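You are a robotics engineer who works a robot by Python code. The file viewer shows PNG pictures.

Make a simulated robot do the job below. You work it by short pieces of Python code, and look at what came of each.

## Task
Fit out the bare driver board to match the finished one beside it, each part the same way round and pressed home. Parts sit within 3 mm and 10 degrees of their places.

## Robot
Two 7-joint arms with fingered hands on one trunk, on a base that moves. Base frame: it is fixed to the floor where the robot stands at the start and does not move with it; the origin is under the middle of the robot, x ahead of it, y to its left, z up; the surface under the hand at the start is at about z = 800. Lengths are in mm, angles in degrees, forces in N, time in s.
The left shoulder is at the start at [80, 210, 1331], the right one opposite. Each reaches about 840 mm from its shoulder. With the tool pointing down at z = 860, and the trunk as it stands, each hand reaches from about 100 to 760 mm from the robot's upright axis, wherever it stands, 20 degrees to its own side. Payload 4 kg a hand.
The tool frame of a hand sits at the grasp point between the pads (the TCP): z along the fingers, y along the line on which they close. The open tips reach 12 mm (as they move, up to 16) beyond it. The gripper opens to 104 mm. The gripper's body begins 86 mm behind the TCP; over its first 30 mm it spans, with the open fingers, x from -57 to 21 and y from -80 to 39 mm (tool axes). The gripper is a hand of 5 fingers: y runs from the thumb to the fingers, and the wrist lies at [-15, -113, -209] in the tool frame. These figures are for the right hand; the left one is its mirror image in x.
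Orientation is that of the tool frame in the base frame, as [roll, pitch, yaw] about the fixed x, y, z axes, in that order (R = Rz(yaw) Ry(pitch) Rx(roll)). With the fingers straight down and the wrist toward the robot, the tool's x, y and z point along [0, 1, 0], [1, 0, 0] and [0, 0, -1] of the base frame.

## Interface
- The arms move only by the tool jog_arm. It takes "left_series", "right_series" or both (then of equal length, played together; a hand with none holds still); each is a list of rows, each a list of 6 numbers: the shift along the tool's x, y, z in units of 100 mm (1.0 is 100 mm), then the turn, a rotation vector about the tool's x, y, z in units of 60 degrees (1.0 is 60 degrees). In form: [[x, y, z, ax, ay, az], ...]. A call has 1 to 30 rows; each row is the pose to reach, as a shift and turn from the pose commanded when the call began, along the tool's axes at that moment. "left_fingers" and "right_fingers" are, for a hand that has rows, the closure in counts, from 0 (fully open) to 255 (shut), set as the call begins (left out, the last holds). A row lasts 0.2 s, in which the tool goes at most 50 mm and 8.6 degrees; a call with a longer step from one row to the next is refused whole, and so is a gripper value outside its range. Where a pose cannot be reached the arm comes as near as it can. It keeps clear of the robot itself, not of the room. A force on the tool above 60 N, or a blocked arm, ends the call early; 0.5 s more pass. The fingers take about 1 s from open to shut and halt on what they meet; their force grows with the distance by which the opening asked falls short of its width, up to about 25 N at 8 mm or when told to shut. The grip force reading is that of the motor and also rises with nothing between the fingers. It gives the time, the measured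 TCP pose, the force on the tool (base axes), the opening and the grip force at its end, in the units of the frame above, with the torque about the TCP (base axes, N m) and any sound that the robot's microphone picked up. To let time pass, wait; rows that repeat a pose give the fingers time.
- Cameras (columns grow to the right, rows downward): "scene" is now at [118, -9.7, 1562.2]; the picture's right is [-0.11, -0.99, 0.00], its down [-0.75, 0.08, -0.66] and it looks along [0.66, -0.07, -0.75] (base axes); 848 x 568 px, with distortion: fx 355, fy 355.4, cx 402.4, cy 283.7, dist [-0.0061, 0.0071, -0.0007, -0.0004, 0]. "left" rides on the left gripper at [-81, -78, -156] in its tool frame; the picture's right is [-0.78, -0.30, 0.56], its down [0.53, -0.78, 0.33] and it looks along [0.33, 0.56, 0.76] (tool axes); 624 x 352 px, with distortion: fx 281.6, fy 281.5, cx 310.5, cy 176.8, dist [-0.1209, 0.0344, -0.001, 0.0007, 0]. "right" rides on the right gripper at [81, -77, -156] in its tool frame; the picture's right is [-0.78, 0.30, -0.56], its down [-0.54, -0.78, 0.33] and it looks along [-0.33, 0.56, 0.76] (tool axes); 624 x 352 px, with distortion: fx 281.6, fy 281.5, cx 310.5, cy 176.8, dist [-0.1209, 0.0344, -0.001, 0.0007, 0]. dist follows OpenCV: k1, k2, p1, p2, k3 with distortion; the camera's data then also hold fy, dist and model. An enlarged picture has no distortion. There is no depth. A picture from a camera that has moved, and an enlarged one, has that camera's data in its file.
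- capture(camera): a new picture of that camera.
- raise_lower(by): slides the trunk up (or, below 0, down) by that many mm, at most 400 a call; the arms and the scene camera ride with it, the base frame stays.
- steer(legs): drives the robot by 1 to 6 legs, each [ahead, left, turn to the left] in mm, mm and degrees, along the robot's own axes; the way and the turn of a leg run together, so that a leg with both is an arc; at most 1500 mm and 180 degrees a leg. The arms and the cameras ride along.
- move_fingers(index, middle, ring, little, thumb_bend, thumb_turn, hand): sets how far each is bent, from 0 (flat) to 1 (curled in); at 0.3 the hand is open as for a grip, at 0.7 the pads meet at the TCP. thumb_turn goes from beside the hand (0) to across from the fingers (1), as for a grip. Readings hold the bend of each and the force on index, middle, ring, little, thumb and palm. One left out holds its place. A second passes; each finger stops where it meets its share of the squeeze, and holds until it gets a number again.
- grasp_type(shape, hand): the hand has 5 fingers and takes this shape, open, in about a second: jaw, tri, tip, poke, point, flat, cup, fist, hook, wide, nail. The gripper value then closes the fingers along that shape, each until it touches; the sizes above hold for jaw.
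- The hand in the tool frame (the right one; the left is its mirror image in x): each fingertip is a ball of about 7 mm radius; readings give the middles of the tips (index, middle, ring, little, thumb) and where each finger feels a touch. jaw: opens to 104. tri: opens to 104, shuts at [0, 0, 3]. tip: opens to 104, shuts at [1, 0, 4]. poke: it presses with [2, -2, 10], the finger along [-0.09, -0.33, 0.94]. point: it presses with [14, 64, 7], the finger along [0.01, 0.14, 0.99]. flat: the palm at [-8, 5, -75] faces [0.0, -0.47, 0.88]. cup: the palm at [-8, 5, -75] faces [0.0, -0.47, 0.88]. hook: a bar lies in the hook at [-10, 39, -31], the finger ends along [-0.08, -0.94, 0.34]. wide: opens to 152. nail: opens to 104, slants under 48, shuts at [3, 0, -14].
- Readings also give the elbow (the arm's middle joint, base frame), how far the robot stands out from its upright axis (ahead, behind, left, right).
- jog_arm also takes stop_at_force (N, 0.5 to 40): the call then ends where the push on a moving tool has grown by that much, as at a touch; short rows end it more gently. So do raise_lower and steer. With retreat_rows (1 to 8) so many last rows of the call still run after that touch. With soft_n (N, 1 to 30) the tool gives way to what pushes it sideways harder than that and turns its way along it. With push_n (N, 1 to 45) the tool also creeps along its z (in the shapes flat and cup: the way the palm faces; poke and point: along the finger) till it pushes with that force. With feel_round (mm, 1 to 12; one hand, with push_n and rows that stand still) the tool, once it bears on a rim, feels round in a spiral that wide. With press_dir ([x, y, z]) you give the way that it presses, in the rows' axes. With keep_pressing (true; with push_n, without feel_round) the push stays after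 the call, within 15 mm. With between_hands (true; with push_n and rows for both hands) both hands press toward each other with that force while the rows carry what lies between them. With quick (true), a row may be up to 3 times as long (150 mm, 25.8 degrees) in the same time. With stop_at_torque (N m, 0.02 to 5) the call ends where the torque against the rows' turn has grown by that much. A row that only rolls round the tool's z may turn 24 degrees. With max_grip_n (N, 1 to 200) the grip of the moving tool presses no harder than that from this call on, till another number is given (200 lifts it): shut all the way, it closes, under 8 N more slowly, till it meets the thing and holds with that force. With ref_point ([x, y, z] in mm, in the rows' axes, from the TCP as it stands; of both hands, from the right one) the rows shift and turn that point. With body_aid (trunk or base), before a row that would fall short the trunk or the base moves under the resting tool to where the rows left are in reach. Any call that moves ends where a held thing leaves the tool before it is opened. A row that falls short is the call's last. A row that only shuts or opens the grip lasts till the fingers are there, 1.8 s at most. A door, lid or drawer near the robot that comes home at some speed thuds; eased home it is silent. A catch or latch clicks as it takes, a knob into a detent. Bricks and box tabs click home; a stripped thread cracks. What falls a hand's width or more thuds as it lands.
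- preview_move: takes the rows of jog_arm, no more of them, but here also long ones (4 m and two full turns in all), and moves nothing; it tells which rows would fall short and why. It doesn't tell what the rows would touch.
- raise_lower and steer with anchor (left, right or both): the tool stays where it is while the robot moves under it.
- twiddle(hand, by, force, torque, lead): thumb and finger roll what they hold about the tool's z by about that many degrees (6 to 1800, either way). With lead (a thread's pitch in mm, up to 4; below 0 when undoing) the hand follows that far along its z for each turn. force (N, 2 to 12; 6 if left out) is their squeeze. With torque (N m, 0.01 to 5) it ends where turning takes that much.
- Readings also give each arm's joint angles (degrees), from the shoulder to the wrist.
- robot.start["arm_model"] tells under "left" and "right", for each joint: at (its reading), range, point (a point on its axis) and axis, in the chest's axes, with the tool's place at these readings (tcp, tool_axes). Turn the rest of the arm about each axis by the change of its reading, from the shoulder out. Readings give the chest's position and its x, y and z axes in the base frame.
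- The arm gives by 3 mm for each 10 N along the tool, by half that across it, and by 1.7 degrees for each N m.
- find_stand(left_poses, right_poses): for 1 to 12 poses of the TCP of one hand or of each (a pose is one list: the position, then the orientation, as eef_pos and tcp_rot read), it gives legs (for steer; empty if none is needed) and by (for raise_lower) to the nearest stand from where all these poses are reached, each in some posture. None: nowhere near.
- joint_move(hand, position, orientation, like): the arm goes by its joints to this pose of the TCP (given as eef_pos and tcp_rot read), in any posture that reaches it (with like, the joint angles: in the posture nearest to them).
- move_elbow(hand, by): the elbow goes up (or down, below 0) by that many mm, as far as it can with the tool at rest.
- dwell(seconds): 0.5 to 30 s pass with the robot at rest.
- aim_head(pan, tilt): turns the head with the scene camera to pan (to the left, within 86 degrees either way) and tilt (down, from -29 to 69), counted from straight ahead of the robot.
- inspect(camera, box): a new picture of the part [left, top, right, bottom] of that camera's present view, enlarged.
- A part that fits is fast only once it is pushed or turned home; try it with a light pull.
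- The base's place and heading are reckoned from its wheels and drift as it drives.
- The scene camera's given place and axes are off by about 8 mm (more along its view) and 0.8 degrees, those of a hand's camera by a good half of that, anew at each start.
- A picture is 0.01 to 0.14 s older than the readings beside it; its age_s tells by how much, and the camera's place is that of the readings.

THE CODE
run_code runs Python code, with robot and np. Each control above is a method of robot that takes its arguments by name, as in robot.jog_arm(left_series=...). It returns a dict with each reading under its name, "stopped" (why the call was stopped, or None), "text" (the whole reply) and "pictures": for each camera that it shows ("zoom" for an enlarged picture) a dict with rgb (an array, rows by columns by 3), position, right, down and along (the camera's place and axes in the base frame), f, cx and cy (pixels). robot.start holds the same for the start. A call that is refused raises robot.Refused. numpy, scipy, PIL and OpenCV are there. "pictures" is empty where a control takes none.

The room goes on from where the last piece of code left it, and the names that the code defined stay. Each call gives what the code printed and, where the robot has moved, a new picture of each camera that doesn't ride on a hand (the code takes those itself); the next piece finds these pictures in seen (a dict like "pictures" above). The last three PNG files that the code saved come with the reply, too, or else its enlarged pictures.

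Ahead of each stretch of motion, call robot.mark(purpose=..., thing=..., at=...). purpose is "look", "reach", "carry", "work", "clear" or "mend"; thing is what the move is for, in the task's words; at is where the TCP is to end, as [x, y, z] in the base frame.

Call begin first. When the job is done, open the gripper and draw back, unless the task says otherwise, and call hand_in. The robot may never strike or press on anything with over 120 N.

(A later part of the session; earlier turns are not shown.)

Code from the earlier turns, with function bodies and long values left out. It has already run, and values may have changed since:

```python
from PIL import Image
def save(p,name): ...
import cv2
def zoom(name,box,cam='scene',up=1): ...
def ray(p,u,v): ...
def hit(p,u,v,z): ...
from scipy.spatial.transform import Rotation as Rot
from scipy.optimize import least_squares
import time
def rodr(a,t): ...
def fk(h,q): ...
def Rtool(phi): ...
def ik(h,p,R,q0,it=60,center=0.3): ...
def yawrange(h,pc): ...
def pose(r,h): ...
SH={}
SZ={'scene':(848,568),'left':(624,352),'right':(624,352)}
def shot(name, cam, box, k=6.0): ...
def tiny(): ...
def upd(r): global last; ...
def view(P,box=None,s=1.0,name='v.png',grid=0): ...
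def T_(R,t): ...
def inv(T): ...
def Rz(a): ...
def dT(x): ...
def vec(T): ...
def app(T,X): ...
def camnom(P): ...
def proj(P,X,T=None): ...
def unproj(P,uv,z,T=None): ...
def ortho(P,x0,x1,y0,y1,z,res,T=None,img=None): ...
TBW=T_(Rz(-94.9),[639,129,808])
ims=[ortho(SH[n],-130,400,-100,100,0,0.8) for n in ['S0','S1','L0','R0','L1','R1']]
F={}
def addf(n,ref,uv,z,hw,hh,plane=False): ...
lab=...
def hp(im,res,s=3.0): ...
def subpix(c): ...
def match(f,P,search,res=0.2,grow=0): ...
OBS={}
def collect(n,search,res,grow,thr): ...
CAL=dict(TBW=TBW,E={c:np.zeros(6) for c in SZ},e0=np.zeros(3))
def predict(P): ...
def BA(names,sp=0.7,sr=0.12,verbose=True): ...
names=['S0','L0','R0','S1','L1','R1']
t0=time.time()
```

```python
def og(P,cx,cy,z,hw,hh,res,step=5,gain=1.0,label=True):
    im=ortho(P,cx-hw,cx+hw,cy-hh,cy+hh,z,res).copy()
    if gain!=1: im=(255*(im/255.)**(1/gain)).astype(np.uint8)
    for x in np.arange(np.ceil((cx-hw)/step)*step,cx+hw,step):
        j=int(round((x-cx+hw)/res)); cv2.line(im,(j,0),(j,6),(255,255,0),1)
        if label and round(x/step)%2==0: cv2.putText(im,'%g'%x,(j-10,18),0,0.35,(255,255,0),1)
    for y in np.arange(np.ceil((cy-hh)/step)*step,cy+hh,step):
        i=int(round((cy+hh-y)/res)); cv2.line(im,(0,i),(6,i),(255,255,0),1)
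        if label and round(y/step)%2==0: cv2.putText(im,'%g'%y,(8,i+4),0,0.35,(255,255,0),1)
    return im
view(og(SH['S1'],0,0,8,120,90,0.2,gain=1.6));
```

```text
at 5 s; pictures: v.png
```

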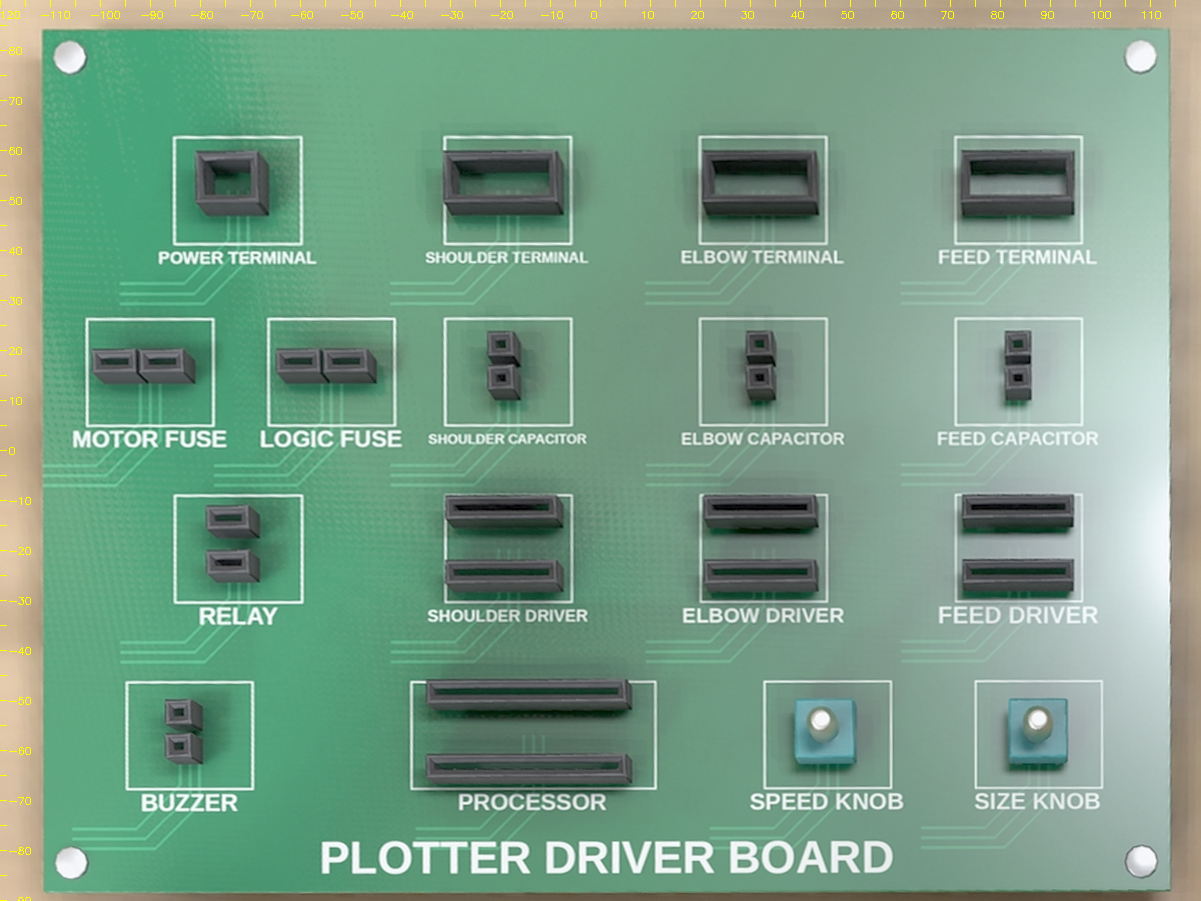

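```python
import inspect as _i
def BA(names,sp=0.7,sr=0.12,verbose=True):
    cnt={}
    for n in names:
        for k in OBS[n]: cnt[k]=cnt.get(k,0)+1
    keys=[k for k in F if cnt.get(k,0)>=2]; ki={k:i for i,k in enumerate(keys)}; cams=list(SZ)
    T0={n:SH[n]['T'].copy() for n in names}; B0=CAL['TBW'].copy(); NOM={n:camnom(SH[n]) for n in names}
    x0=np.r_[np.zeros(6),np.concatenate([CAL['E'][c] for c in cams]),CAL['e0'],np.zeros(6*len(names)),np.concatenate([F[k]['X'] for k in keys])]
    o=27; pl=np.array([F[k]['plane'] for k in keys]); idx={n:[ki[k] for k in OBS[n] if k in ki] for n in names}; uv={n:np.array([OBS[n][k] for k in OBS[n] if k in ki]) for n in names}
    def unpack(x): return B0@dT(x[:6]),{c:x[6+6*i:12+6*i] for i,c in enumerate(cams)},x[24:27],{n:T0[n]@dT(x[o+6*i:o+6*i+6]) for i,n in enumerate(names)},x[o+6*len(names):].reshape(-1,3)
    def res(x,det=False):
        B,E,e,T,X=unpack(x); r=[];D={}
        for n in names:
            P=SH[n]; dist=app(inv(T[n]),X[idx[n]])[:,2]
            d=(proj(P,X[idx[n]],T[n])-uv[n])*dist[:,None]/P['f']; dd=(d/0.06).ravel(); r.append(dd/(1+(dd/2)**2)**0.25)
            N=NOM[n] if P['epoch'] else T_(Rz(e[2]),[e[0],e[1],0])@NOM[n]
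            v=vec(inv(B@T[n])@N@dT(E[P['cam']])); r.append(v/np.r_[[sp]*3,[sr]*3]); D[n]=(d,v)
        for c in cams: r.append(E[c]/(np.r_[5,5,8,.5,.5,.5] if c=='scene' else np.r_[3,3,4.5,.35,.35,.35]))
        r.append(e/[8,8,0.5]); r.append(X[pl,2]/0.02); r.append(B[2,:2]/np.radians(0.1))
        a,b,c,d=[X[ki['scr_'+s]] for s in 'abcd']; r.append(np.r_[(a+b+c+d)[:2],(b-a+c-d)[1]]/0.01); r.append([((b-a+c-d)[0]/2-218)/0.1,((a+b-c-d)[1]/2-164)/0.1])
        return D if det else np.concatenate(r)
    x=x0.copy()
    for it in range(8):
        r0=res(x); J=np.empty((len(r0),len(x)))
        for j in range(len(x)):
            xx=x.copy(); xx[j]+=1e-5; J[:,j]=(res(xx)-r0)/1e-5
        dx=np.linalg.lstsq(J,-r0,rcond=None)[0]; x+=dx
        if np.abs(dx).max()<0.01: break
    B,E,e,T,X=unpack(x); CAL.update(TBW=B,E=E,e0=e); C=np.sqrt(np.diag(np.linalg.inv(J.T@J)))
    for n in names: SH[n]['T']=T[n]
    for k in keys: F[k]['X']=X[ki[k]].copy()
    if verbose:
        for n,(d,v) in res(x,True).items(): print(n,len(d),'med %.3f max %.2f'%(np.median(np.linalg.norm(d,axis=1)),np.abs(d).max()),'pose resid',v)
        print('TBW',vec(B),'+-',C[:6]); print(E,C[12:24])
BA(names)
# white outlines
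S1=SH['S1']
def profile_peak(P,cx,cy,axis,half,along,z=0):
    res=0.05
    if axis==0: im=ortho(P,cx-half,cx+half,cy-along,cy+along,z,res).astype(float).min(2); pr=np.median(im,0); co=cx-half+np.arange(len(pr))*res
    else: im=ortho(P,cx-along,cx+along,cy-half,cy+half,z,res).astype(float).min(2); pr=np.median(im,1); co=cy+half-np.arange(len(pr))*res
    w=np.clip(pr-(pr.max()+np.median(pr))/2,0,None); return (w*co).sum()/w.sum()
SK=dict(orange=(-75,55),greenA=(-20.5,55),greenB=(31.8,55),grey=(84,55),fuseY=(-93.5,18.3),fuseR=(-56.5,18.3),capA=(-20.5,18.3),capB=(31.8,18.3),capC=(84,18.3),relay=(-75,-18.3),purple=(-20.5,-18.3),red=(31.8,-18.3),white=(84,-18.3),buzz=(-85,-55.5),proc=(-15,-55.5),knobY=(44.5,-55.5),knobW=(87.3,-55.5))
for n,(x,y) in SK.items():
    hw=25 if n=='proc' else 13
    l=profile_peak(S1,x-hw,y-(8 if n not in('proc','purple','red','white') else 0),0,2,2);r_=profile_peak(S1,x+hw,y-(8 if n not in('proc','purple','red','white') else 0),0,2,2);t=profile_peak(S1,x+hw-1.5,y+11,1,2,.7);b=profile_peak(S1,x,y-11,1,1.3,hw-2)
    print(n,np.round([(l+r_)/2,(t+b)/2,r_-l,t-b],2))
tiny()
```

```text
S0 54 med 0.038 max 0.08 pose resid [ 0.09 -0.26 -0.24 -0.   -0.02 -0.  ]
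L0 45 med 0.025 max 0.14 pose resid [ 0.19  0.26  0.21  0.02 -0.03  0.05]
R0 45 med 0.042 max 0.31 pose resid [-0.3   0.04  0.45 -0.01  0.01  0.01]
S1 55 med 0.028 max 0.10 pose resid [-0.02  0.27  0.18  0.01 -0.04  0.01]
L1 14 med 0.029 max 0.15 pose resid [-0.15 -0.22 -0.13 -0.01  0.04  0.  ]
R1 15 med 0.043 max 0.08 pose resid [ 0.31 -0.13 -0.48  0.02  0.01 -0.02]
TBW [631.44 109.1  813.76   0.09  -0.03 -94.78] +- [2.15 2.4  2.56 0.07 0.09 0.22]
{'scene': array([-3.53, -0.57,  7.95, -0.09,  1.07, -0.16]), 'left': array([-0.82, -0.74, -3.17, -0.15, -0.12, -0.45]), 'right': array([-0.19,  1.67,  1.22, -0.11, -0.16,  0.14])} [2.1  2.09 2.76 0.15 0.13 0.18 2.08 2.09 2.77 0.15 0.13 0.18]
orange [-75.08  54.99  25.9   21.79]
greenA [-20.02  55.04  25.76  21.8 ]
greenB [32.01 55.06 25.81 21.82]
grey [84.09 54.94 25.73 22.09]
fuseY [-92.95  17.93  25.75  21.72]
fuseR [-55.95  18.    25.73  21.78]
capA [-19.95  18.02  25.75  21.77]
capB [32.07 18.06 25.79 21.75]
capC [84.13 18.08 25.75 21.72]
relay [-74.95 -18.06  25.9   21.81]
purple [-19.89 -18.26  25.76  22.35]
red [ 32.14 -18.6   25.78  23.13]
white [ 84.15 -18.51  25.74  23.2 ]
buzz [-84.89 -56.1   25.63  21.8 ]
proc [-14.83 -56.03  49.73  21.82]
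knobY [ 45.18 -55.93  25.76  21.79]
knobW [ 88.2  -55.88  25.75  21.76]
at 5 s; pictures: t.png
```

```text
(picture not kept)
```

```python
SK=dict(orange=(-75,55),greenA=(-20,55),greenB=(32,55),grey=(84,55),fuseY=(-93,18),fuseR=(-56,18),capA=(-20,18),capB=(32,18),capC=(84,18),relay=(-75,-18),purple=(-20,-18),red=(32,-18),white=(84,-18),buzz=(-85,-56),proc=(-15,-56),knobY=(45,-56),knobW=(88,-56))
for k,f in F.items():
    if k[:2]=='p_': print(k,f['X'],end='; ')
def tile(ims,nc):
    h=max(i.shape[0] for i in ims); w=max(i.shape[1] for i in ims)
    ims=[cv2.copyMakeBorder(i,0,h-i.shape[0]+2,0,w-i.shape[1]+2,cv2.BORDER_CONSTANT) for i in ims]
    while len(ims)%nc: ims.append(np.zeros_like(ims[0]))
    return np.vstack([np.hstack(ims[i:i+nc]) for i in range(0,len(ims),nc)])
def rect(P,o,e1,e2,hw,hh,res,gain=1.0,grid=True):
    xs=np.arange(-hw,hw+1e-6,res); ys=np.arange(hh,-hh-1e-6,-res); X,Y=np.meshgrid(xs,ys)
    uv=proj(P,np.array(o,float)+X[...,None]*np.array(e1,float)+Y[...,None]*np.array(e2,float)).astype(np.float32)
    im=cv2.remap(P['rgb'],uv[...,0],uv[...,1],cv2.INTER_CUBIC)
    if gain!=1: im=(255*(im/255.)**(1/gain)).astype(np.uint8)
    if grid:
        for a in range(-int(hw//5)*5,int(hw)+1,5):
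            for b in range(-int(hh//5)*5,int(hh)+1,5):
                cv2.drawMarker(im,(int(round((a+hw)/res)),int(round((hh-b)/res))),(255,0,255),cv2.MARKER_CROSS,9 if a==0 and b==0 else 3,1)
    return im
L=[(-105,265,16.5),(-25,145,16.5),(-105,205,24.5),(295,145,16.8),(215,145,13),(131.3,247,5.8),(80.3,199.3,5.8),(185.3,195.2,8.6),(-20,55,8),(-20,18,8),(-56,18,8),(32,-18,8)]
view(tile([rect(S1,o,[1,0,0],[0,1,0],15,15,0.1,gain=1.3) for o in L],4));
```

```text
p_orange [-104.68  264.52   16.52]; p_capA [-104.47  204.41   24.52]; p_capB [-104.46  144.96   24.5 ]; p_proc [-15.33 229.92   5.88]; p_usb [-29.28 213.63   8.72]; p_greenA [-24.79 144.65  16.5 ]; p_grey [ 55.2  264.95  16.62]; p_red [131.34 247.15   6.02]; p_hsS [ 80.31 199.35   5.89]; p_white [131.49 148.58   5.69]; p_knobW [185.3  195.22   8.88]; p_purple [249.99 257.48   5.83]; p_greenB [294.65 205.07  16.28]; p_relay [294.59 145.64  16.82]; p_capC [374.46 145.94  24.55]; p_knobY [377.57 182.92   8.31]; p_h1 [ 54.42 205.48   1.95]; p_h2 [ 54.96 145.59   1.97]; p_h3 [214.95 265.84   1.79]; p_s_or [194.65  55.06  22.67]; p_s_gr [249.15  55.3   22.68]; p_s_cap [249.81  18.99  30.77]; p_s_buz [198.95 -62.86  17.  ]; p_s_chip [258.26 -55.35  13.34];
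at 5 s; pictures: v.png
```

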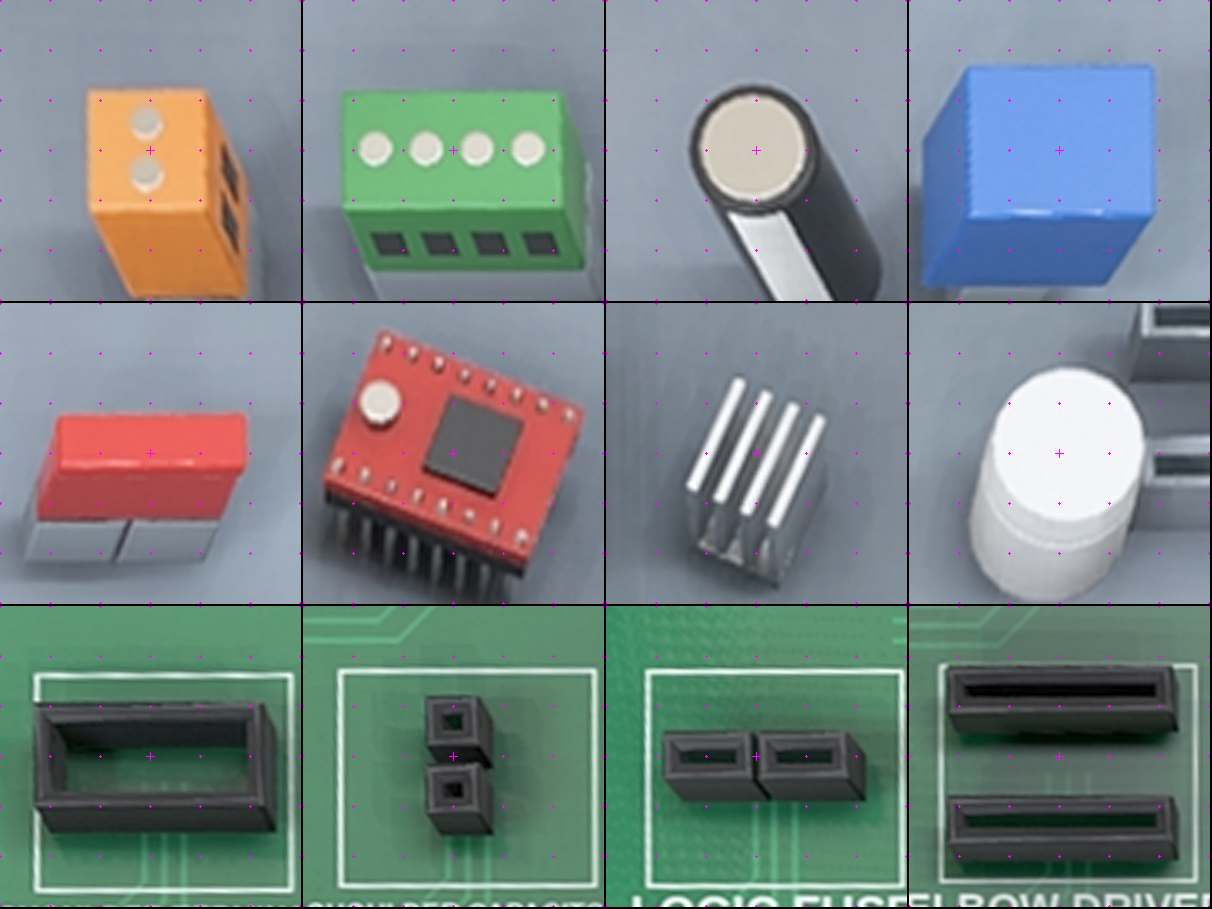

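```python
def box(cx,cy,z0,z1,lx,ly,use='tvb'): return ('box',np.array([cx-lx/2,cy-ly/2,z0]),np.array([cx+lx/2,cy+ly/2,z1]),use)
def cyl(cx,cy,z0,z1,r,use='tvb'): return ('cyl',np.array([cx,cy]),(z0,z1,r),use)
DIM=dict(term4=dict(lx=22,ly=12,h=14.5),term2=dict(lx=12,ly=12,h=14.5),cap=dict(r=6.25,h=22,ri=5.3),relay=dict(lx=19,ly=15.3,h=15),fuse=dict(lx=19,ly=5.5,h=10,lx2=18.5,ly2=4.2),
 drv=dict(lx=20.5,ly=15.5,cx=1.5,cl=7.6,px=-7.4,py=1.5,ph=1.8),proc=dict(lx=44,ly=18,cx=2.5,cl=7.2,ux=-19.5,ul=8,uw=7.5,uh=3.5),hs=dict(lx=9.5,ly=12,h=11),knob=dict(r=7.5,r2=8,h=14,h1=3),buzz=dict(r=6,h=9))
def prims(t,d=None):
    d=d or DIM[t]
    if t in('term4','term2'):
        return [box(0,0,-d['h'],0,d['lx'],d['ly'])]+[cyl(x,0,0,0.15,1.65,'t') for x in ([-7.62,-2.54,2.54,7.62] if t=='term4' else [-2.54,2.54])]
    if t=='relay': return [box(0,0,-d['h'],0,d['lx'],d['ly'])]
    if t=='cap': return [cyl(0,0,-d['h'],0,d['r']),cyl(0,0,0,0.15,d['ri'],'t')]
    if t=='buzz': return [cyl(0,0,-d['h'],0,d['r']),cyl(0,0,0,0.1,0.9,'t')]
    if t=='fuse': return [box(0,0,-1.6,0,d['lx'],d['ly'],'t'),box(0,0,-d['h'],-1.6,d['lx2'],d['ly2'],'vb')]
    if t=='drv': return [box(0,0,-1.6,0,d['lx'],d['ly'],'tb'),box(d['cx'],0,0,1.0,d['cl'],d['cl'],'tb'),cyl(d['px'],d['py'],0,d['ph'],1.8,'t')]
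    if t=='proc': return [box(0,0,-1.6,0,d['lx'],d['ly'],'tb'),box(d['cx'],0,0,1.0,d['cl'],d['cl'],'tb'),box(d['ux'],0,0,d['uh'],d['ul'],d['uw'],'t')]
    if t=='hs': return [box(x*(d['lx']-1)/3,0,-d['h']+1.5,0,1.0,d['ly'],'t') for x in(-1.5,-.5,.5,1.5)]+[box(0,0,-d['h'],-d['h']+1.5,d['lx'],d['ly'],'b')]
    if t=='knob': return [cyl(0,0,-d['h1'],0,d['r'],'tv'),cyl(0,0,-d['h'],-d['h1'],d['r2'],'vb')]
def sockprims(n,zt=8.0):
    t=TYPE[n]; w=4.8
    if t=='term4': return [box(0,0,zt-8,zt,23,10.6)]
    if t=='term2': return [box(0,0,zt-8,zt,12.6,10.6)]
    if t in('cap','buzz'): return [box(0,s*3.5,zt-8,zt,5,5) for s in(-1,1)]
    if t=='fuse': return [box(s*4.75,0,zt-8,zt,9,4.8) for s in(-1,1)]
    if t=='relay': return [box(0,s*4.5,zt-8,zt,9,4.8) for s in(-1,1)]
    if t=='drv': return [box(0,s*6.5,zt-8,zt,22.2,4.8) for s in(-1,1)]
    if t=='proc': return [box(0,s*7.5,zt-8,zt,40,4.8) for s in(-1,1)]
    if t=='knob': return [box(0,0,0,7,12,12)]
TYPE=dict(orange='term2',greenA='term4',greenB='term4',grey='term4',fuseY='fuse',fuseR='fuse',capA='cap',capB='cap',capC='cap',relay='relay',purple='drv',red='drv',white='drv',buzz='buzz',proc='proc',knobY='knob',knobW='knob',hsS='hs',hsG='hs',hsB='hs')
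def samples(pr,C,ns=None):
    # fixed-count samples: points, tangents, visible flag (camera centre C in the part frame)
    Ps=[];Ts=[];Vs=[]
    for ip,p in enumerate(pr):
        if p[0]=='box':
            lo,hi,use=p[1:]; fr=[[C[a]<lo[a],C[a]>hi[a]] for a in range(3)]
            for a in range(3):
                b,c=[i for i in range(3) if i!=a]; n=max(1,int(round((hi[a]-lo[a])/1.0))) if ns is None else ns[ip][a]
                if n<2: continue
                for sb in(0,1):
                    for sc in(0,1):
                        kind='v' if a==2 else ('t' if sc else 'b')
                        if kind not in use: continue
                        X=np.zeros((n,3)); X[:,a]=lo[a]+(hi[a]-lo[a])*(np.arange(n)+0.8)/(n+0.6); X[:,b]=(lo,hi)[sb][b]; X[:,c]=(lo,hi)[sc][c]
                        Ps.append(X); Ts.append(np.tile(np.eye(3)[a],(n,1))); Vs.append(np.full(n,fr[b][sb] or fr[c][sc]))
        else:
            c,(z0,z1,r),use=p[1:]; n=32 if (r if ns is None else ns[ip][0])>3 else 10; a=np.arange(n)*2*np.pi/n; e=np.c_[np.cos(a),np.sin(a)]; tg=np.c_[-e[:,1],e[:,0],np.zeros(n)]
            if 't' in use: Ps.append(np.c_[c+r*e,np.full(n,z1)]);Ts.append(tg);Vs.append(np.ones(n,bool))
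            if 'b' in use: Ps.append(np.c_[c+r*e,np.full(n,z0)]);Ts.append(tg);Vs.append(e@(C[:2]-c)>r+0.2*np.linalg.norm(C[:2]-c))
            if 'v' in use:
                dd=C[:2]-c; D=max(np.linalg.norm(dd),r+1e-3); a0=np.arctan2(dd[1],dd[0]); m=max(2,int(z1-z0)) if ns is None else ns[ip][1]
                for s in(-1,1):
                    aa=a0+s*np.arccos(r/D); Ps.append(np.c_[np.tile(c+r*np.array([np.cos(aa),np.sin(aa)]),(m,1)),z0+(z1-z0)*(np.arange(m)+0.8)/(m+0.6)]);Ts.append(np.tile([0,0,1.],(m,1)));Vs.append(np.ones(m,bool))
    return np.vstack(Ps),np.vstack(Ts),np.concatenate(Vs)
def counts(pr): return [[max(1,int(round(x))) for x in p[2]-p[1]] if p[0]=='box' else [p[2][2],max(2,int(p[2][1]-p[2][0]))] for p in pr]
def occluded(X,C,pr,eps=0.12):
    occ=np.zeros(len(X),bool); d=C-X; d/=np.linalg.norm(d,axis=1)[:,None]; d=np.where(np.abs(d)<1e-9,1e-9,d)
    for p in pr:
        if p[0]=='box':
            lo,hi=p[1]+eps,p[2]-eps
            if (hi<=lo).any(): continue
            t1=(lo-X)/d; t2=(hi-X)/d; tn=np.minimum(t1,t2).max(1); tf=np.maximum(t1,t2).min(1); occ|=(tf>np.maximum(tn,0))
        elif p[0]=='cyl':
            c,(z0,z1,r)=p[1],p[2]
            if z1-z0<2*eps: continue
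            o=X[:,:2]-c; A=(d[:,:2]**2).sum(1); B=(o*d[:,:2]).sum(1); disc=B*B-A*((o*o).sum(1)-(r-eps)**2); sq=np.sqrt(np.maximum(disc,0))
            t1=(z0+eps-X[:,2])/d[:,2]; t2=(z1-eps-X[:,2])/d[:,2]; tn=np.maximum((-B-sq)/A,np.minimum(t1,t2)); tf=np.minimum((-B+sq)/A,np.maximum(t1,t2)); occ|=(disc>0)&(tf>np.maximum(tn,0))
        else:
            o=p[1]-X; t=(o*d).sum(1); occ|=(t>0)&((o*o).sum(1)-t*t<p[2]**2)
    return occ
def fimg(P):
    if 'fi' not in P: P['fi']=cv2.GaussianBlur(np.sqrt(P['rgb'].astype(np.float32)/255)*255,(0,0),0.7)
    return P['fi']
def edge_search(P,Xw,Tw,rng,T=None):
    T=P['T'] if T is None else T
    uv=proj(P,Xw,T); tg=proj(P,Xw+0.1*Tw,T)-uv; tg/=np.linalg.norm(tg,axis=1)[:,None]+1e-9; nr=np.c_[-tg[:,1],tg[:,0]]; sc=P['f']/app(inv(T),Xw)[:,2]
    R=max(2.0,rng*np.median(sc)); s=np.arange(-np.ceil(R)-2,np.ceil(R)+2.01,0.5); im=fimg(P); pr=0
    for a in(-0.3,0,0.3):
        q=(uv[:,None]+s[None,:,None]*nr[:,None]+a*sc[:,None,None]*tg[:,None]).astype(np.float32); pr=pr+cv2.remap(im,q[...,0],q[...,1],cv2.INTER_LINEAR,borderMode=cv2.BORDER_REPLICATE)/3
    g=np.linalg.norm(pr[:,2:]-pr[:,:-2],axis=2); s=s[1:-1]
    pk=np.zeros_like(g); pk[:,1:-1]=np.where((g[:,1:-1]>=g[:,:-2])&(g[:,1:-1]>=g[:,2:]),g[:,1:-1],0)
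    k=(np.minimum(pk,25)*np.exp(-0.5*(s/(0.7*R))**2)*(1+0.002*pk)).argmax(1).clip(1,len(s)-2); i=np.arange(len(k))
    den=g[i,k-1]-2*g[i,k]+g[i,k+1]; off=s[k]+0.5*np.clip(0.5*(g[i,k-1]-g[i,k+1])/np.where(np.abs(den)<1e-6,-1e-6,den),-1,1)
    H,W=im.shape[:2]; w=np.clip((pk[i,k]-2.0)/8,0,1)*((uv[:,0]>4)&(uv[:,1]>4)&(uv[:,0]<W-4)&(uv[:,1]<H-4)&(P['rgb'][uv[:,1].astype(int).clip(0,H-1),uv[:,0].astype(int).clip(0,W-1)].max(1)>0))
    return uv+off[:,None]*nr,nr,w,sc
def fit(build,x0,pics,rngs=(1.5,1.0,0.6,0.4,0.3),prior=None,occ=None,cams=None):
    # build(x)-> list of (Tpart,prims); cams(x)-> list of camera poses (optional); occ(P)-> list of (T,prims)
    x=np.array(x0,float); ns=[counts(pr) for _,pr in build(x)]
    def pts(x,P,T):
        out=[]
        for (Tp,pr),n in zip(build(x),ns):
            C=app(inv(Tp),T[:3,3]); X,Tg,V=samples(pr,C,n); out.append((app(Tp,X),Tg@Tp[:3,:3].T,V))
        return [np.concatenate([o[i] for o in out]) for i in range(3)]
    getT=lambda x:[P['T'] for P in pics] if cams is None else cams(x)
    for rng in rngs:
        M=[]
        for P,T in zip(pics,getT(x)):
            X,Tg,V=pts(x,P,T)
            for Tp,pr in build(x)+(occ(P) if occ else []): V=V&~occluded(app(inv(Tp),X),app(inv(Tp),T[:3,3]),pr)
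            V&=app(inv(T),X)[:,2]>20
            M.append((V,)+edge_search(P,X[V],Tg[V],rng,T) if V.sum() else None)
        def res(x):
            return np.concatenate([((proj(P,pts(x,P,T)[0][m[0]],T)-m[1])*m[2]).sum(1)/m[4] for P,T,m in zip(pics,getT(x),M) if m])
        w0=np.concatenate([m[3]*np.minimum(1,m[4]/5)**2 for m in M if m]); r=res(x); J=np.stack([(res(x+1e-3*e)-r)/1e-3 for e in np.eye(len(x))],1)
        if prior is not None: rp=np.atleast_1d(prior(x)); Jp=np.stack([(prior(x+1e-3*e)-rp)/1e-3 for e in np.eye(len(x))],1)
        else: rp=np.zeros(len(x)); Jp=np.eye(len(x))/5
        dx=np.zeros(len(x))
        for it in range(8):
            rr=r+J@dx; w=w0/(1+(rr/max(0.1,rng*(0.6 if it<3 else 0.25)))**2)/0.25**2
            A=J.T@(J*w[:,None])+Jp.T@Jp; dx=-np.linalg.solve(A,J.T@(w*r)+Jp.T@rp)
        x=x+dx
    rr=r+J@dx; return x,dict(sd=np.sqrt(np.diag(np.linalg.inv(A))),inl=float((w0*(np.abs(rr)<0.2)).sum()/max(w0.sum(),1e-6)),n=float(w0.sum()))
def overlay(P,objs,c,half,size=300,T=None,gain=1.2,occ=[]):
    T=P['T'] if T is None else T; uv=proj(P,c,T); h=half*P['f']/app(inv(T),c)[2]; s=size/(2*h); M=np.array([[s,0,size/2-s*uv[0]],[0,s,size/2-s*uv[1]]])
    im=cv2.warpAffine(P['rgb'],M,(size,size),flags=cv2.INTER_CUBIC); im=(255*(im/255.)**(1/gain)).astype(np.uint8)
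    for k,(Tp,pr) in enumerate(objs):
        X,_,V=samples(pr,app(inv(Tp),T[:3,3])); X=app(Tp,X)
        for T2,p2 in objs+occ: V&=~occluded(app(inv(T2),X),app(inv(T2),T[:3,3]),p2)
        for q in proj(P,X[V],T)*s+M[:,2]: cv2.circle(im,(int(round(q[0]*4)),int(round(q[1]*4))),4,[(255,0,255),(0,255,255),(255,128,0)][min(k,2)],-1,cv2.LINE_AA,2)
    return im
def P4(x): return T_(Rz(x[3]),x[:3])
PART=dict(orange=[-105,265,16.4,-90],greenA=[-25,145,16.4,180],greenB=[295,205,16.4,0],grey=[55,265,16.4,90],capA=[-105,205,24.4,0],capB=[-105,145,24.4,90],capC=[375,145,24.4,0],relay=[295,145,16.8,0],fuseR=[215,145,12,0],fuseY=[295,265,12,90],buzz=[375,265,11,90],
 red=[131.5,247.4,5,-21],white=[131.6,148.6,5,71],purple=[250.3,257.3,5,-132],proc=[-16.8,228.3,5,48],hsS=[80.3,199.3,5.8,-23],hsG=[337,141,5.8,0],hsB=[333,237,5.8,55],knobW=[186,196,8.6,0],knobY=[377.5,183,8.6,0])
view(tile([overlay(SH[v],[(P4(x),prims(TYPE[n]))],np.array(x[:3])-[0,0,3],16 if n!='proc' else 26,size=250) for n,x in PART.items() for v in (['S1'] if n!='buzz' else ['S0'])],5));
```

```text
at 5 s; pictures: v.png
```

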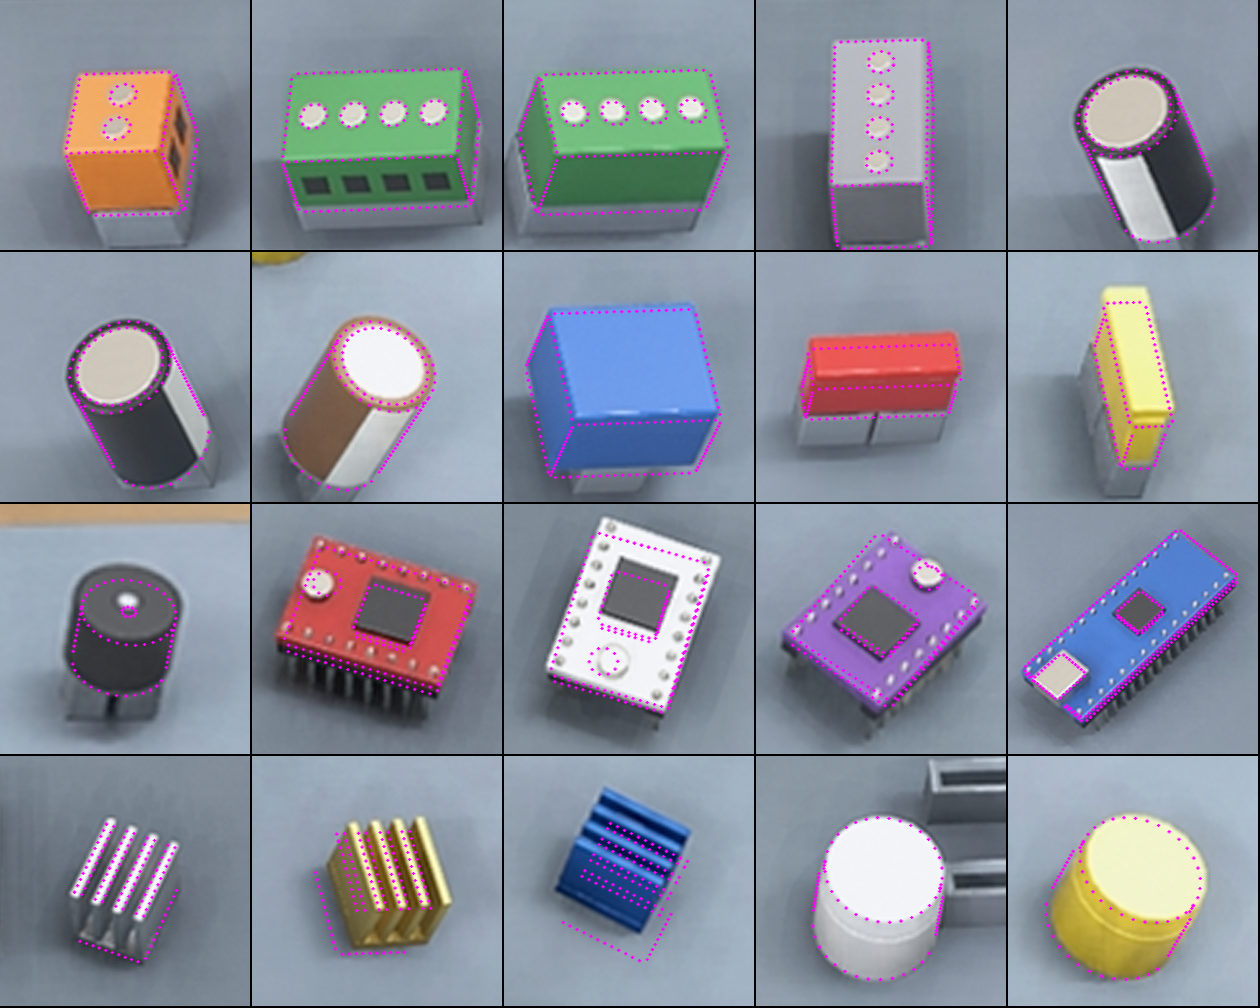

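```python
PART.update(hsG=[339.2,142,5.8,3],hsB=[332.2,241,5.8,57],fuseR=[215,145.6,13.5,0],fuseY=[295,265.6,13.5,90],white=[131.8,150.3,5,71],buzz=[375,265.6,12,90],relay=[294.8,145.6,17,0],knobY=[378.2,183.4,8.6,0])
ALL=[SH[n] for n in names]
def visible(X,P,m=12):
    c=app(inv(P['T']),X); uv=proj(P,X); H,W=P['rgb'].shape[:2]; k=m*P['f']/max(c[2],1)
    return c[2]>30 and k<uv[0]<W-k and k<uv[1]<H-k
for t in DIM:
    ns=[n for n in PART if TYPE[n]==t]; dk=list(DIM[t]); pics=[P for P in ALL if any(visible(np.array(PART[n][:3]),P,5) for n in ns) and not(t=='buzz' and P['name']=='S1')]
    for n in ns:
        x,_=fit(lambda x:[(P4(x),prims(t))],PART[n],pics,rngs=(1.5,1,0.7),prior=lambda x,x0=np.array(PART[n],float):(x-x0)/[2,2,1,5 if t not in('cap','buzz','knob') else .01]); PART[n]=x
    x0=np.r_[np.concatenate([PART[n] for n in ns]),[DIM[t][k] for k in dk]]; m=4*len(ns); sd=np.r_[[2,2,1,5 if t not in('cap','buzz','knob') else .01]*len(ns),[1]*len(dk)]
    x,info=fit(lambda x:[(P4(x[4*i:4*i+4]),prims(t,dict(zip(dk,x[m:])))) for i in range(len(ns))],x0,pics,rngs=(1,0.7,0.5,0.4,0.3),prior=lambda x:(x-x0)/sd)
    DIM[t]=dict(zip(dk,x[m:].round(2).tolist()))
    for i,n in enumerate(ns): PART[n]=x[4*i:4*i+4]; print('  ',n,PART[n])
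    print(t,DIM[t],round(info['inl'],2))
view(tile([overlay(SH[v],[(P4(x),prims(TYPE[n]))],np.array(x[:3])-[0,0,3],16 if n!='proc' else 26,size=250) for n,x in PART.items() for v in ['S0']],5));
```

```text
greenA [-25.19 145.2   16.12 180.13]
   greenB [294.88 205.67  16.02   0.35]
   grey [ 54.65 265.15  16.39  90.11]
term4 {'lx': 21.99, 'ly': 11.69, 'h': 13.47} 0.77
   orange [-105.34  265.03   16.46  -88.26]
term2 {'lx': 12.15, 'ly': 11.96, 'h': 13.54} 0.72
   capA [-105.32  205.19   24.36   -0.  ]
   capB [-105.17  145.1    24.46   90.  ]
   capC [374.77 145.38  24.71  -0.  ]
cap {'r': 6.38, 'h': 21.46, 'ri': 5.27} 0.72
   relay [294.82 145.39  17.85   0.37]
relay {'lx': 18.62, 'ly': 14.94, 'h': 15.11} 0.77
   fuseR [214.79 145.7   14.09   0.19]
   fuseY [294.84 265.74  14.52  89.35]
fuse {'lx': 19.02, 'ly': 5.34, 'h': 11.66, 'lx2': 18.66, 'ly2': 4.5} 0.73
   red [131.38 248.4    4.99 -21.07]
   white [132.11 149.58   5.24  67.51]
   purple [ 250.34  257.05    5.12 -137.6 ]
drv {'lx': 22.1, 'ly': 16.11, 'cx': 2.04, 'cl': 7.83, 'px': -7.93, 'py': 0.13, 'ph': 2.04} 0.66
   proc [-17.28 227.9    5.22  48.52]
proc {'lx': 43.83, 'ly': 18.13, 'cx': 2.96, 'cl': 7.93, 'ux': -18.61, 'ul': 8.93, 'uw': 7.86, 'uh': 3.91} 0.66
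   hsS [ 80.33 199.53   5.71 -25.06]
   hsG [339.76 141.97   4.78   2.78]
   hsB [333.28 240.96   5.54  54.64]
hs {'lx': 9.8, 'ly': 11.8, 'h': 10.89} 0.58
   knobW [186.15 195.95   8.84  -0.  ]
   knobY [378.42 183.34   8.58   0.  ]
knob {'r': 7.54, 'r2': 7.9, 'h': 14.52, 'h1': 3.0} 0.81
   buzz [374.95 266.    12.02  90.  ]
buzz {'r': 6.86, 'h': 9.44} 0.72
at 5 s; pictures: v.png
```

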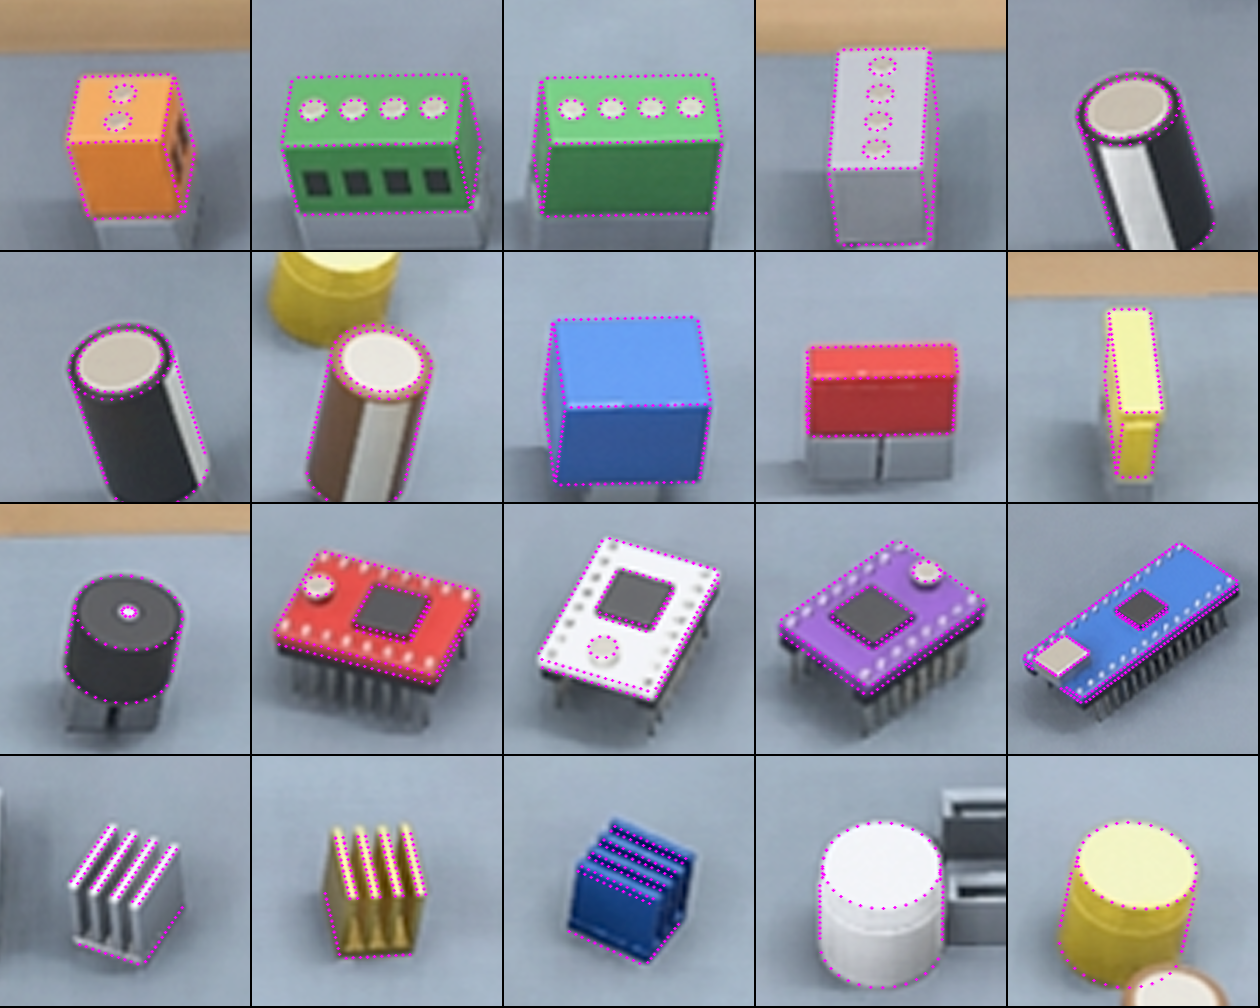

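```python
x,_=fit(lambda x:[(P4([x[0],x[1],5.6,x[2]]),prims('hs'))],[339.9,141.3,2.8],[SH['S0'],SH['S1'],SH['R0'],SH['R1']],rngs=(.7,.5,.4,.3)); PART['hsG']=np.array([x[0],x[1],5.6,x[2]]); print(PART['hsG'])
zt=dict(term4=22.4,term2=22.4,cap=30.5,relay=23.8,fuse=20.3,drv=12.5,proc=12.5,knob=22,buzz=18,hs=24.5)
SK.update(hsG=(-18,-18),hsS=(34,-18),hsB=(86,-18))
SAMP={}
for n,(x,y) in SK.items():
    t=TYPE[n]; x0=np.array([x+270,y+0.2,zt[t],0.]); pics=[SH['S0'],SH['R0']]+([SH['L0']] if visible(x0[:3],SH['L0'],5) else [])+([SH['S1']] if x<0 else [])
    oc=(lambda P:[(P4([x+272,y,24.5,0]),[box(0,0,-11,0,10,12)])]) if t=='drv' else None
    xx,info=fit(lambda x:[(P4(x),prims(t))],x0,pics,rngs=(1.5,1,.7,.5,.4,.3) if t!='hs' else (.7,.5,.4,.3),prior=lambda x:(x-x0)/[1,1,2,3 if t not in('cap','buzz','knob') else .01],occ=oc); SAMP[n]=xx; print(n,xx-[270+x,y,0,0],round(info['inl'],2))
for n in ['greenA','capB','fuseR','red','proc','relay','buzz','orange']:
    xx,info=fit(lambda x:[(P4(x),sockprims(n,0))],[*SK[n],8.3,0],[SH[k] for k in ['S0','S1','L0','R0']],rngs=(.7,.5,.4,.3)); print('sock',n,xx,round(info['inl'],2))
view(tile([overlay(SH[v],[(P4(x),prims(TYPE[n]))],np.array(x[:3])-[0,0,5],16 if n!='proc' else 26,size=250) for n,x in SAMP.items() for v in ['S0']],5));
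```

```text
[339.45 141.58   5.6    2.64]
orange [-0.04  0.31 22.49 -0.33] 0.72
greenA [-0.06  0.33 22.45  0.4 ] 0.66
greenB [ 0.01  0.55 22.22  0.03] 0.79
grey [-0.17  0.01 22.93  0.27] 0.66
fuseY [ 0.09  0.34 20.61  0.61] 0.69
fuseR [ 0.03  0.5  20.64  0.64] 0.48
capA [-0.06  0.18 30.88 -0.  ] 0.63
capB [ 0.    0.51 30.61 -0.  ] 0.63
capC [-0.06  0.42 30.81  0.  ] 0.62
relay [ 0.1   0.31 24.1   0.6 ] 0.66
purple [-0.08  0.13 13.25  0.02] 0.65
red [ 0.21  0.74 12.5   0.33] 0.54
white [-0.03  0.36 13.21 -0.26] 0.63
buzz [ 0.06  0.2  19.25 -0.  ] 0.7
proc [ 0.06  0.2  13.23  0.28] 0.64
knobY [ 0.07  0.54 23.37  0.  ] 0.77
knobW [ 0.1   0.59 23.31 -0.  ] 0.8
hsG [ 0.8   0.27 23.28  0.47] 0.58
hsS [ 0.32 -0.12 24.47 -0.47] 0.58
hsB [ 0.21  0.37 25.52 -0.17] 0.67
sock greenA [-20.18  55.25   8.08   0.16] 0.75
sock capB [32.1  18.14  8.26  0.23] 0.61
sock fuseR [-56.04  18.03   8.26  -0.36] 0.71
sock red [ 32.14 -17.81   8.14   0.28] 0.66
sock proc [-14.86 -55.87   8.06   0.16] 0.64
sock relay [-75.   -17.98   8.26  -0.47] 0.72
sock buzz [-84.83 -56.09   8.39   0.3 ] 0.67
sock orange [-75.11  55.08   8.16  -0.49] 0.74
at 5 s; pictures: v.png
```

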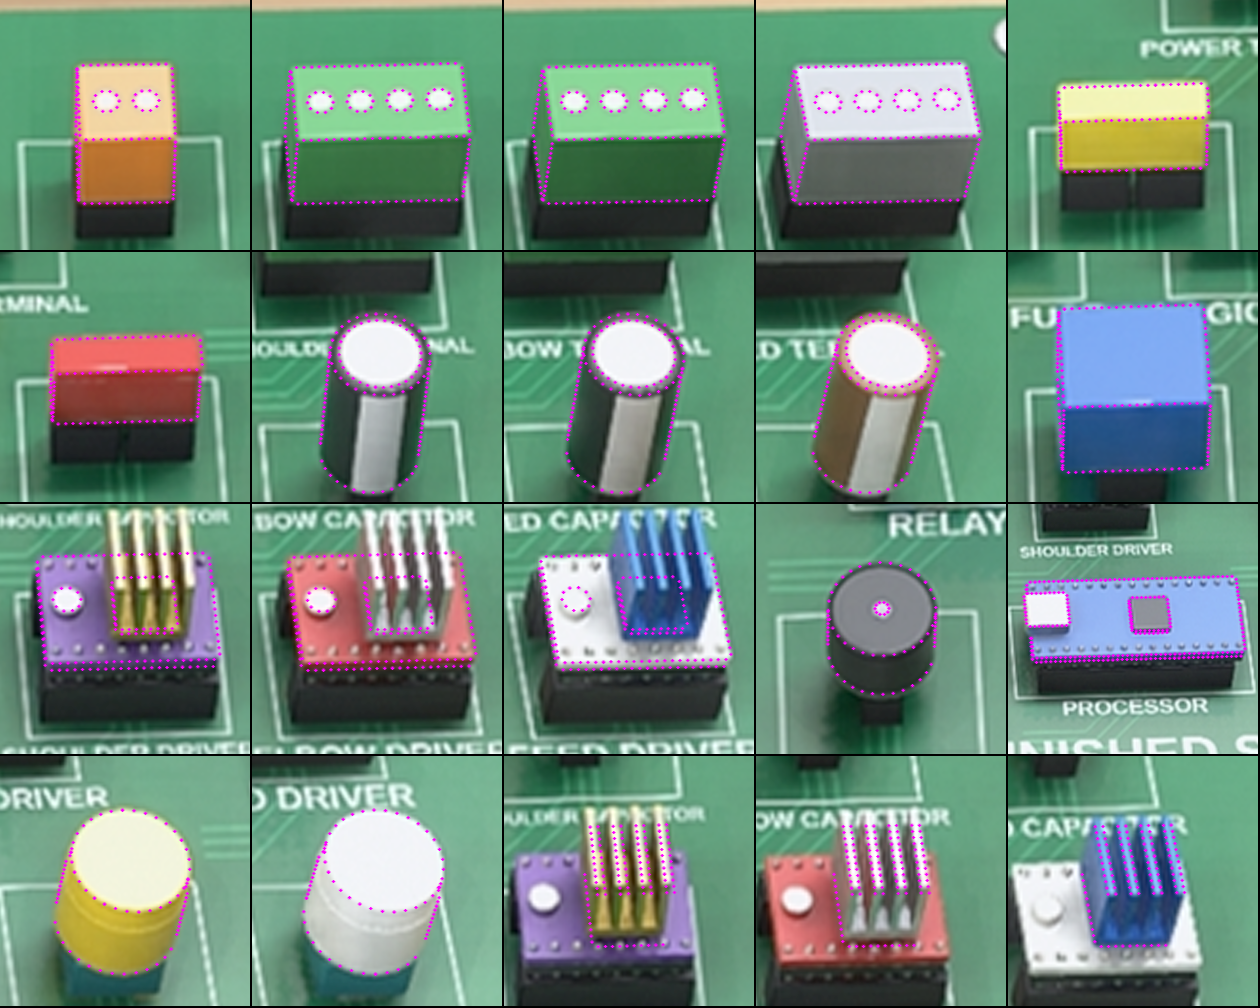

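```python
HOME=dict(term4=22.5,term2=22.5,cap=30.8,relay=24.1,fuse=20.6,drv=13.2,proc=13.2,knob=23.3,buzz=19.2,hs=25.3)
p=robot.inspect(camera='scene',box=[170,400,260,460])['pictures']['zoom']; p['cam']='scene'; p['epoch']=1; p['T']=SH['S1']['T']; Zw=p; view(p,s=0.6,name='w.png')
robot.mark(purpose='reach',thing='processor',at=app(CAL['TBW'],PART['proc'][:3]).round().tolist())
r=upd(robot.grasp_type(shape='tip',hand='left')); r=upd(robot.grasp_type(shape='tip',hand='right')); print(r['text'])
for c in ['left']:
    q=robot.capture(camera=c)['pictures'][c]; Image.fromarray(cv2.resize(q['rgb'],None,fx=1.5,fy=1.5,interpolation=cv2.INTER_CUBIC)).save(c+'.png')
```

```text
time: 6.7
left_eef_pos: [771.9, 246.2, 965.1]
left_tcp_rot: [-179.8, -0.1, 89.8]
left_force: [-0.4, -0.2, 0.2]
left_wrist_torque: [-0.02, 0.02, 0.01]
left_gripper_width: 104.0
left_gripper_force: 0.1
left_shape: tip
left_bend: [0.3, 0.93, 0.95, 0.96, 0.3, 0.97]
left_finger forces: [0.0, 0.0, 0.0, 0.1, 0.0, 0.0]
left_fingertips: [[-0.2, 57.8, 2.3], [8.9, -2.9, -46.5], [25.8, -6.8, -54.8], [36.3, -8.2, -61.5], [-1.1, -60.2, 1.8]]
left_joint angles: [3.9, 14.2, 0.2, 124.1, 2.4, -101.3, -2.8]
left_elbow: [473.1, 247.3, 935.5]
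right_eef_pos: [793.8, -188.0, 1023.0]
right_tcp_rot: [-179.8, 0.0, 89.7]
right_force: [-0.2, 0.1, 0.3]
right_wrist_torque: [0.04, 0.0, 0.01]
right_gripper_width: 103.4
right_gripper_force: 0.1
right_shape: tip
right_bend: [0.31, 0.92, 0.93, 0.92, 0.3, 0.97]
right_finger forces: [0.1, 0.0, 0.0, 0.0, 0.1, 0.1]
right_fingertips: [[1.5, 58.4, 2.9], [-9.2, -4.2, -45.4], [-24.7, -6.4, -53.2], [-37.0, -8.6, -55.6], [0.3, -59.0, 2.1]]
right_joint angles: [7.7, 29.4, -1.7, 120.8, 4.8, -113.2, -2.5]
right_elbow: [546.5, -193.6, 961.4]
trunk travel left (down, up): [-606.0, 234.0]
robot x, y, heading: [339.2, 37.1, -0.2]
stands out: [523.0, 270.0, 279.0, 286.0]
chest position: [341.4, 35.9, 1233.9]
chest axes: [[1.0, -0.0035, -0.002], [0.0035, 1.0, 0.0001], [0.002, -0.0001, 1.0]]
head pan, tilt: [-6.5, 48.5]
at 7 s; pictures: scene, w.png, left.png
```

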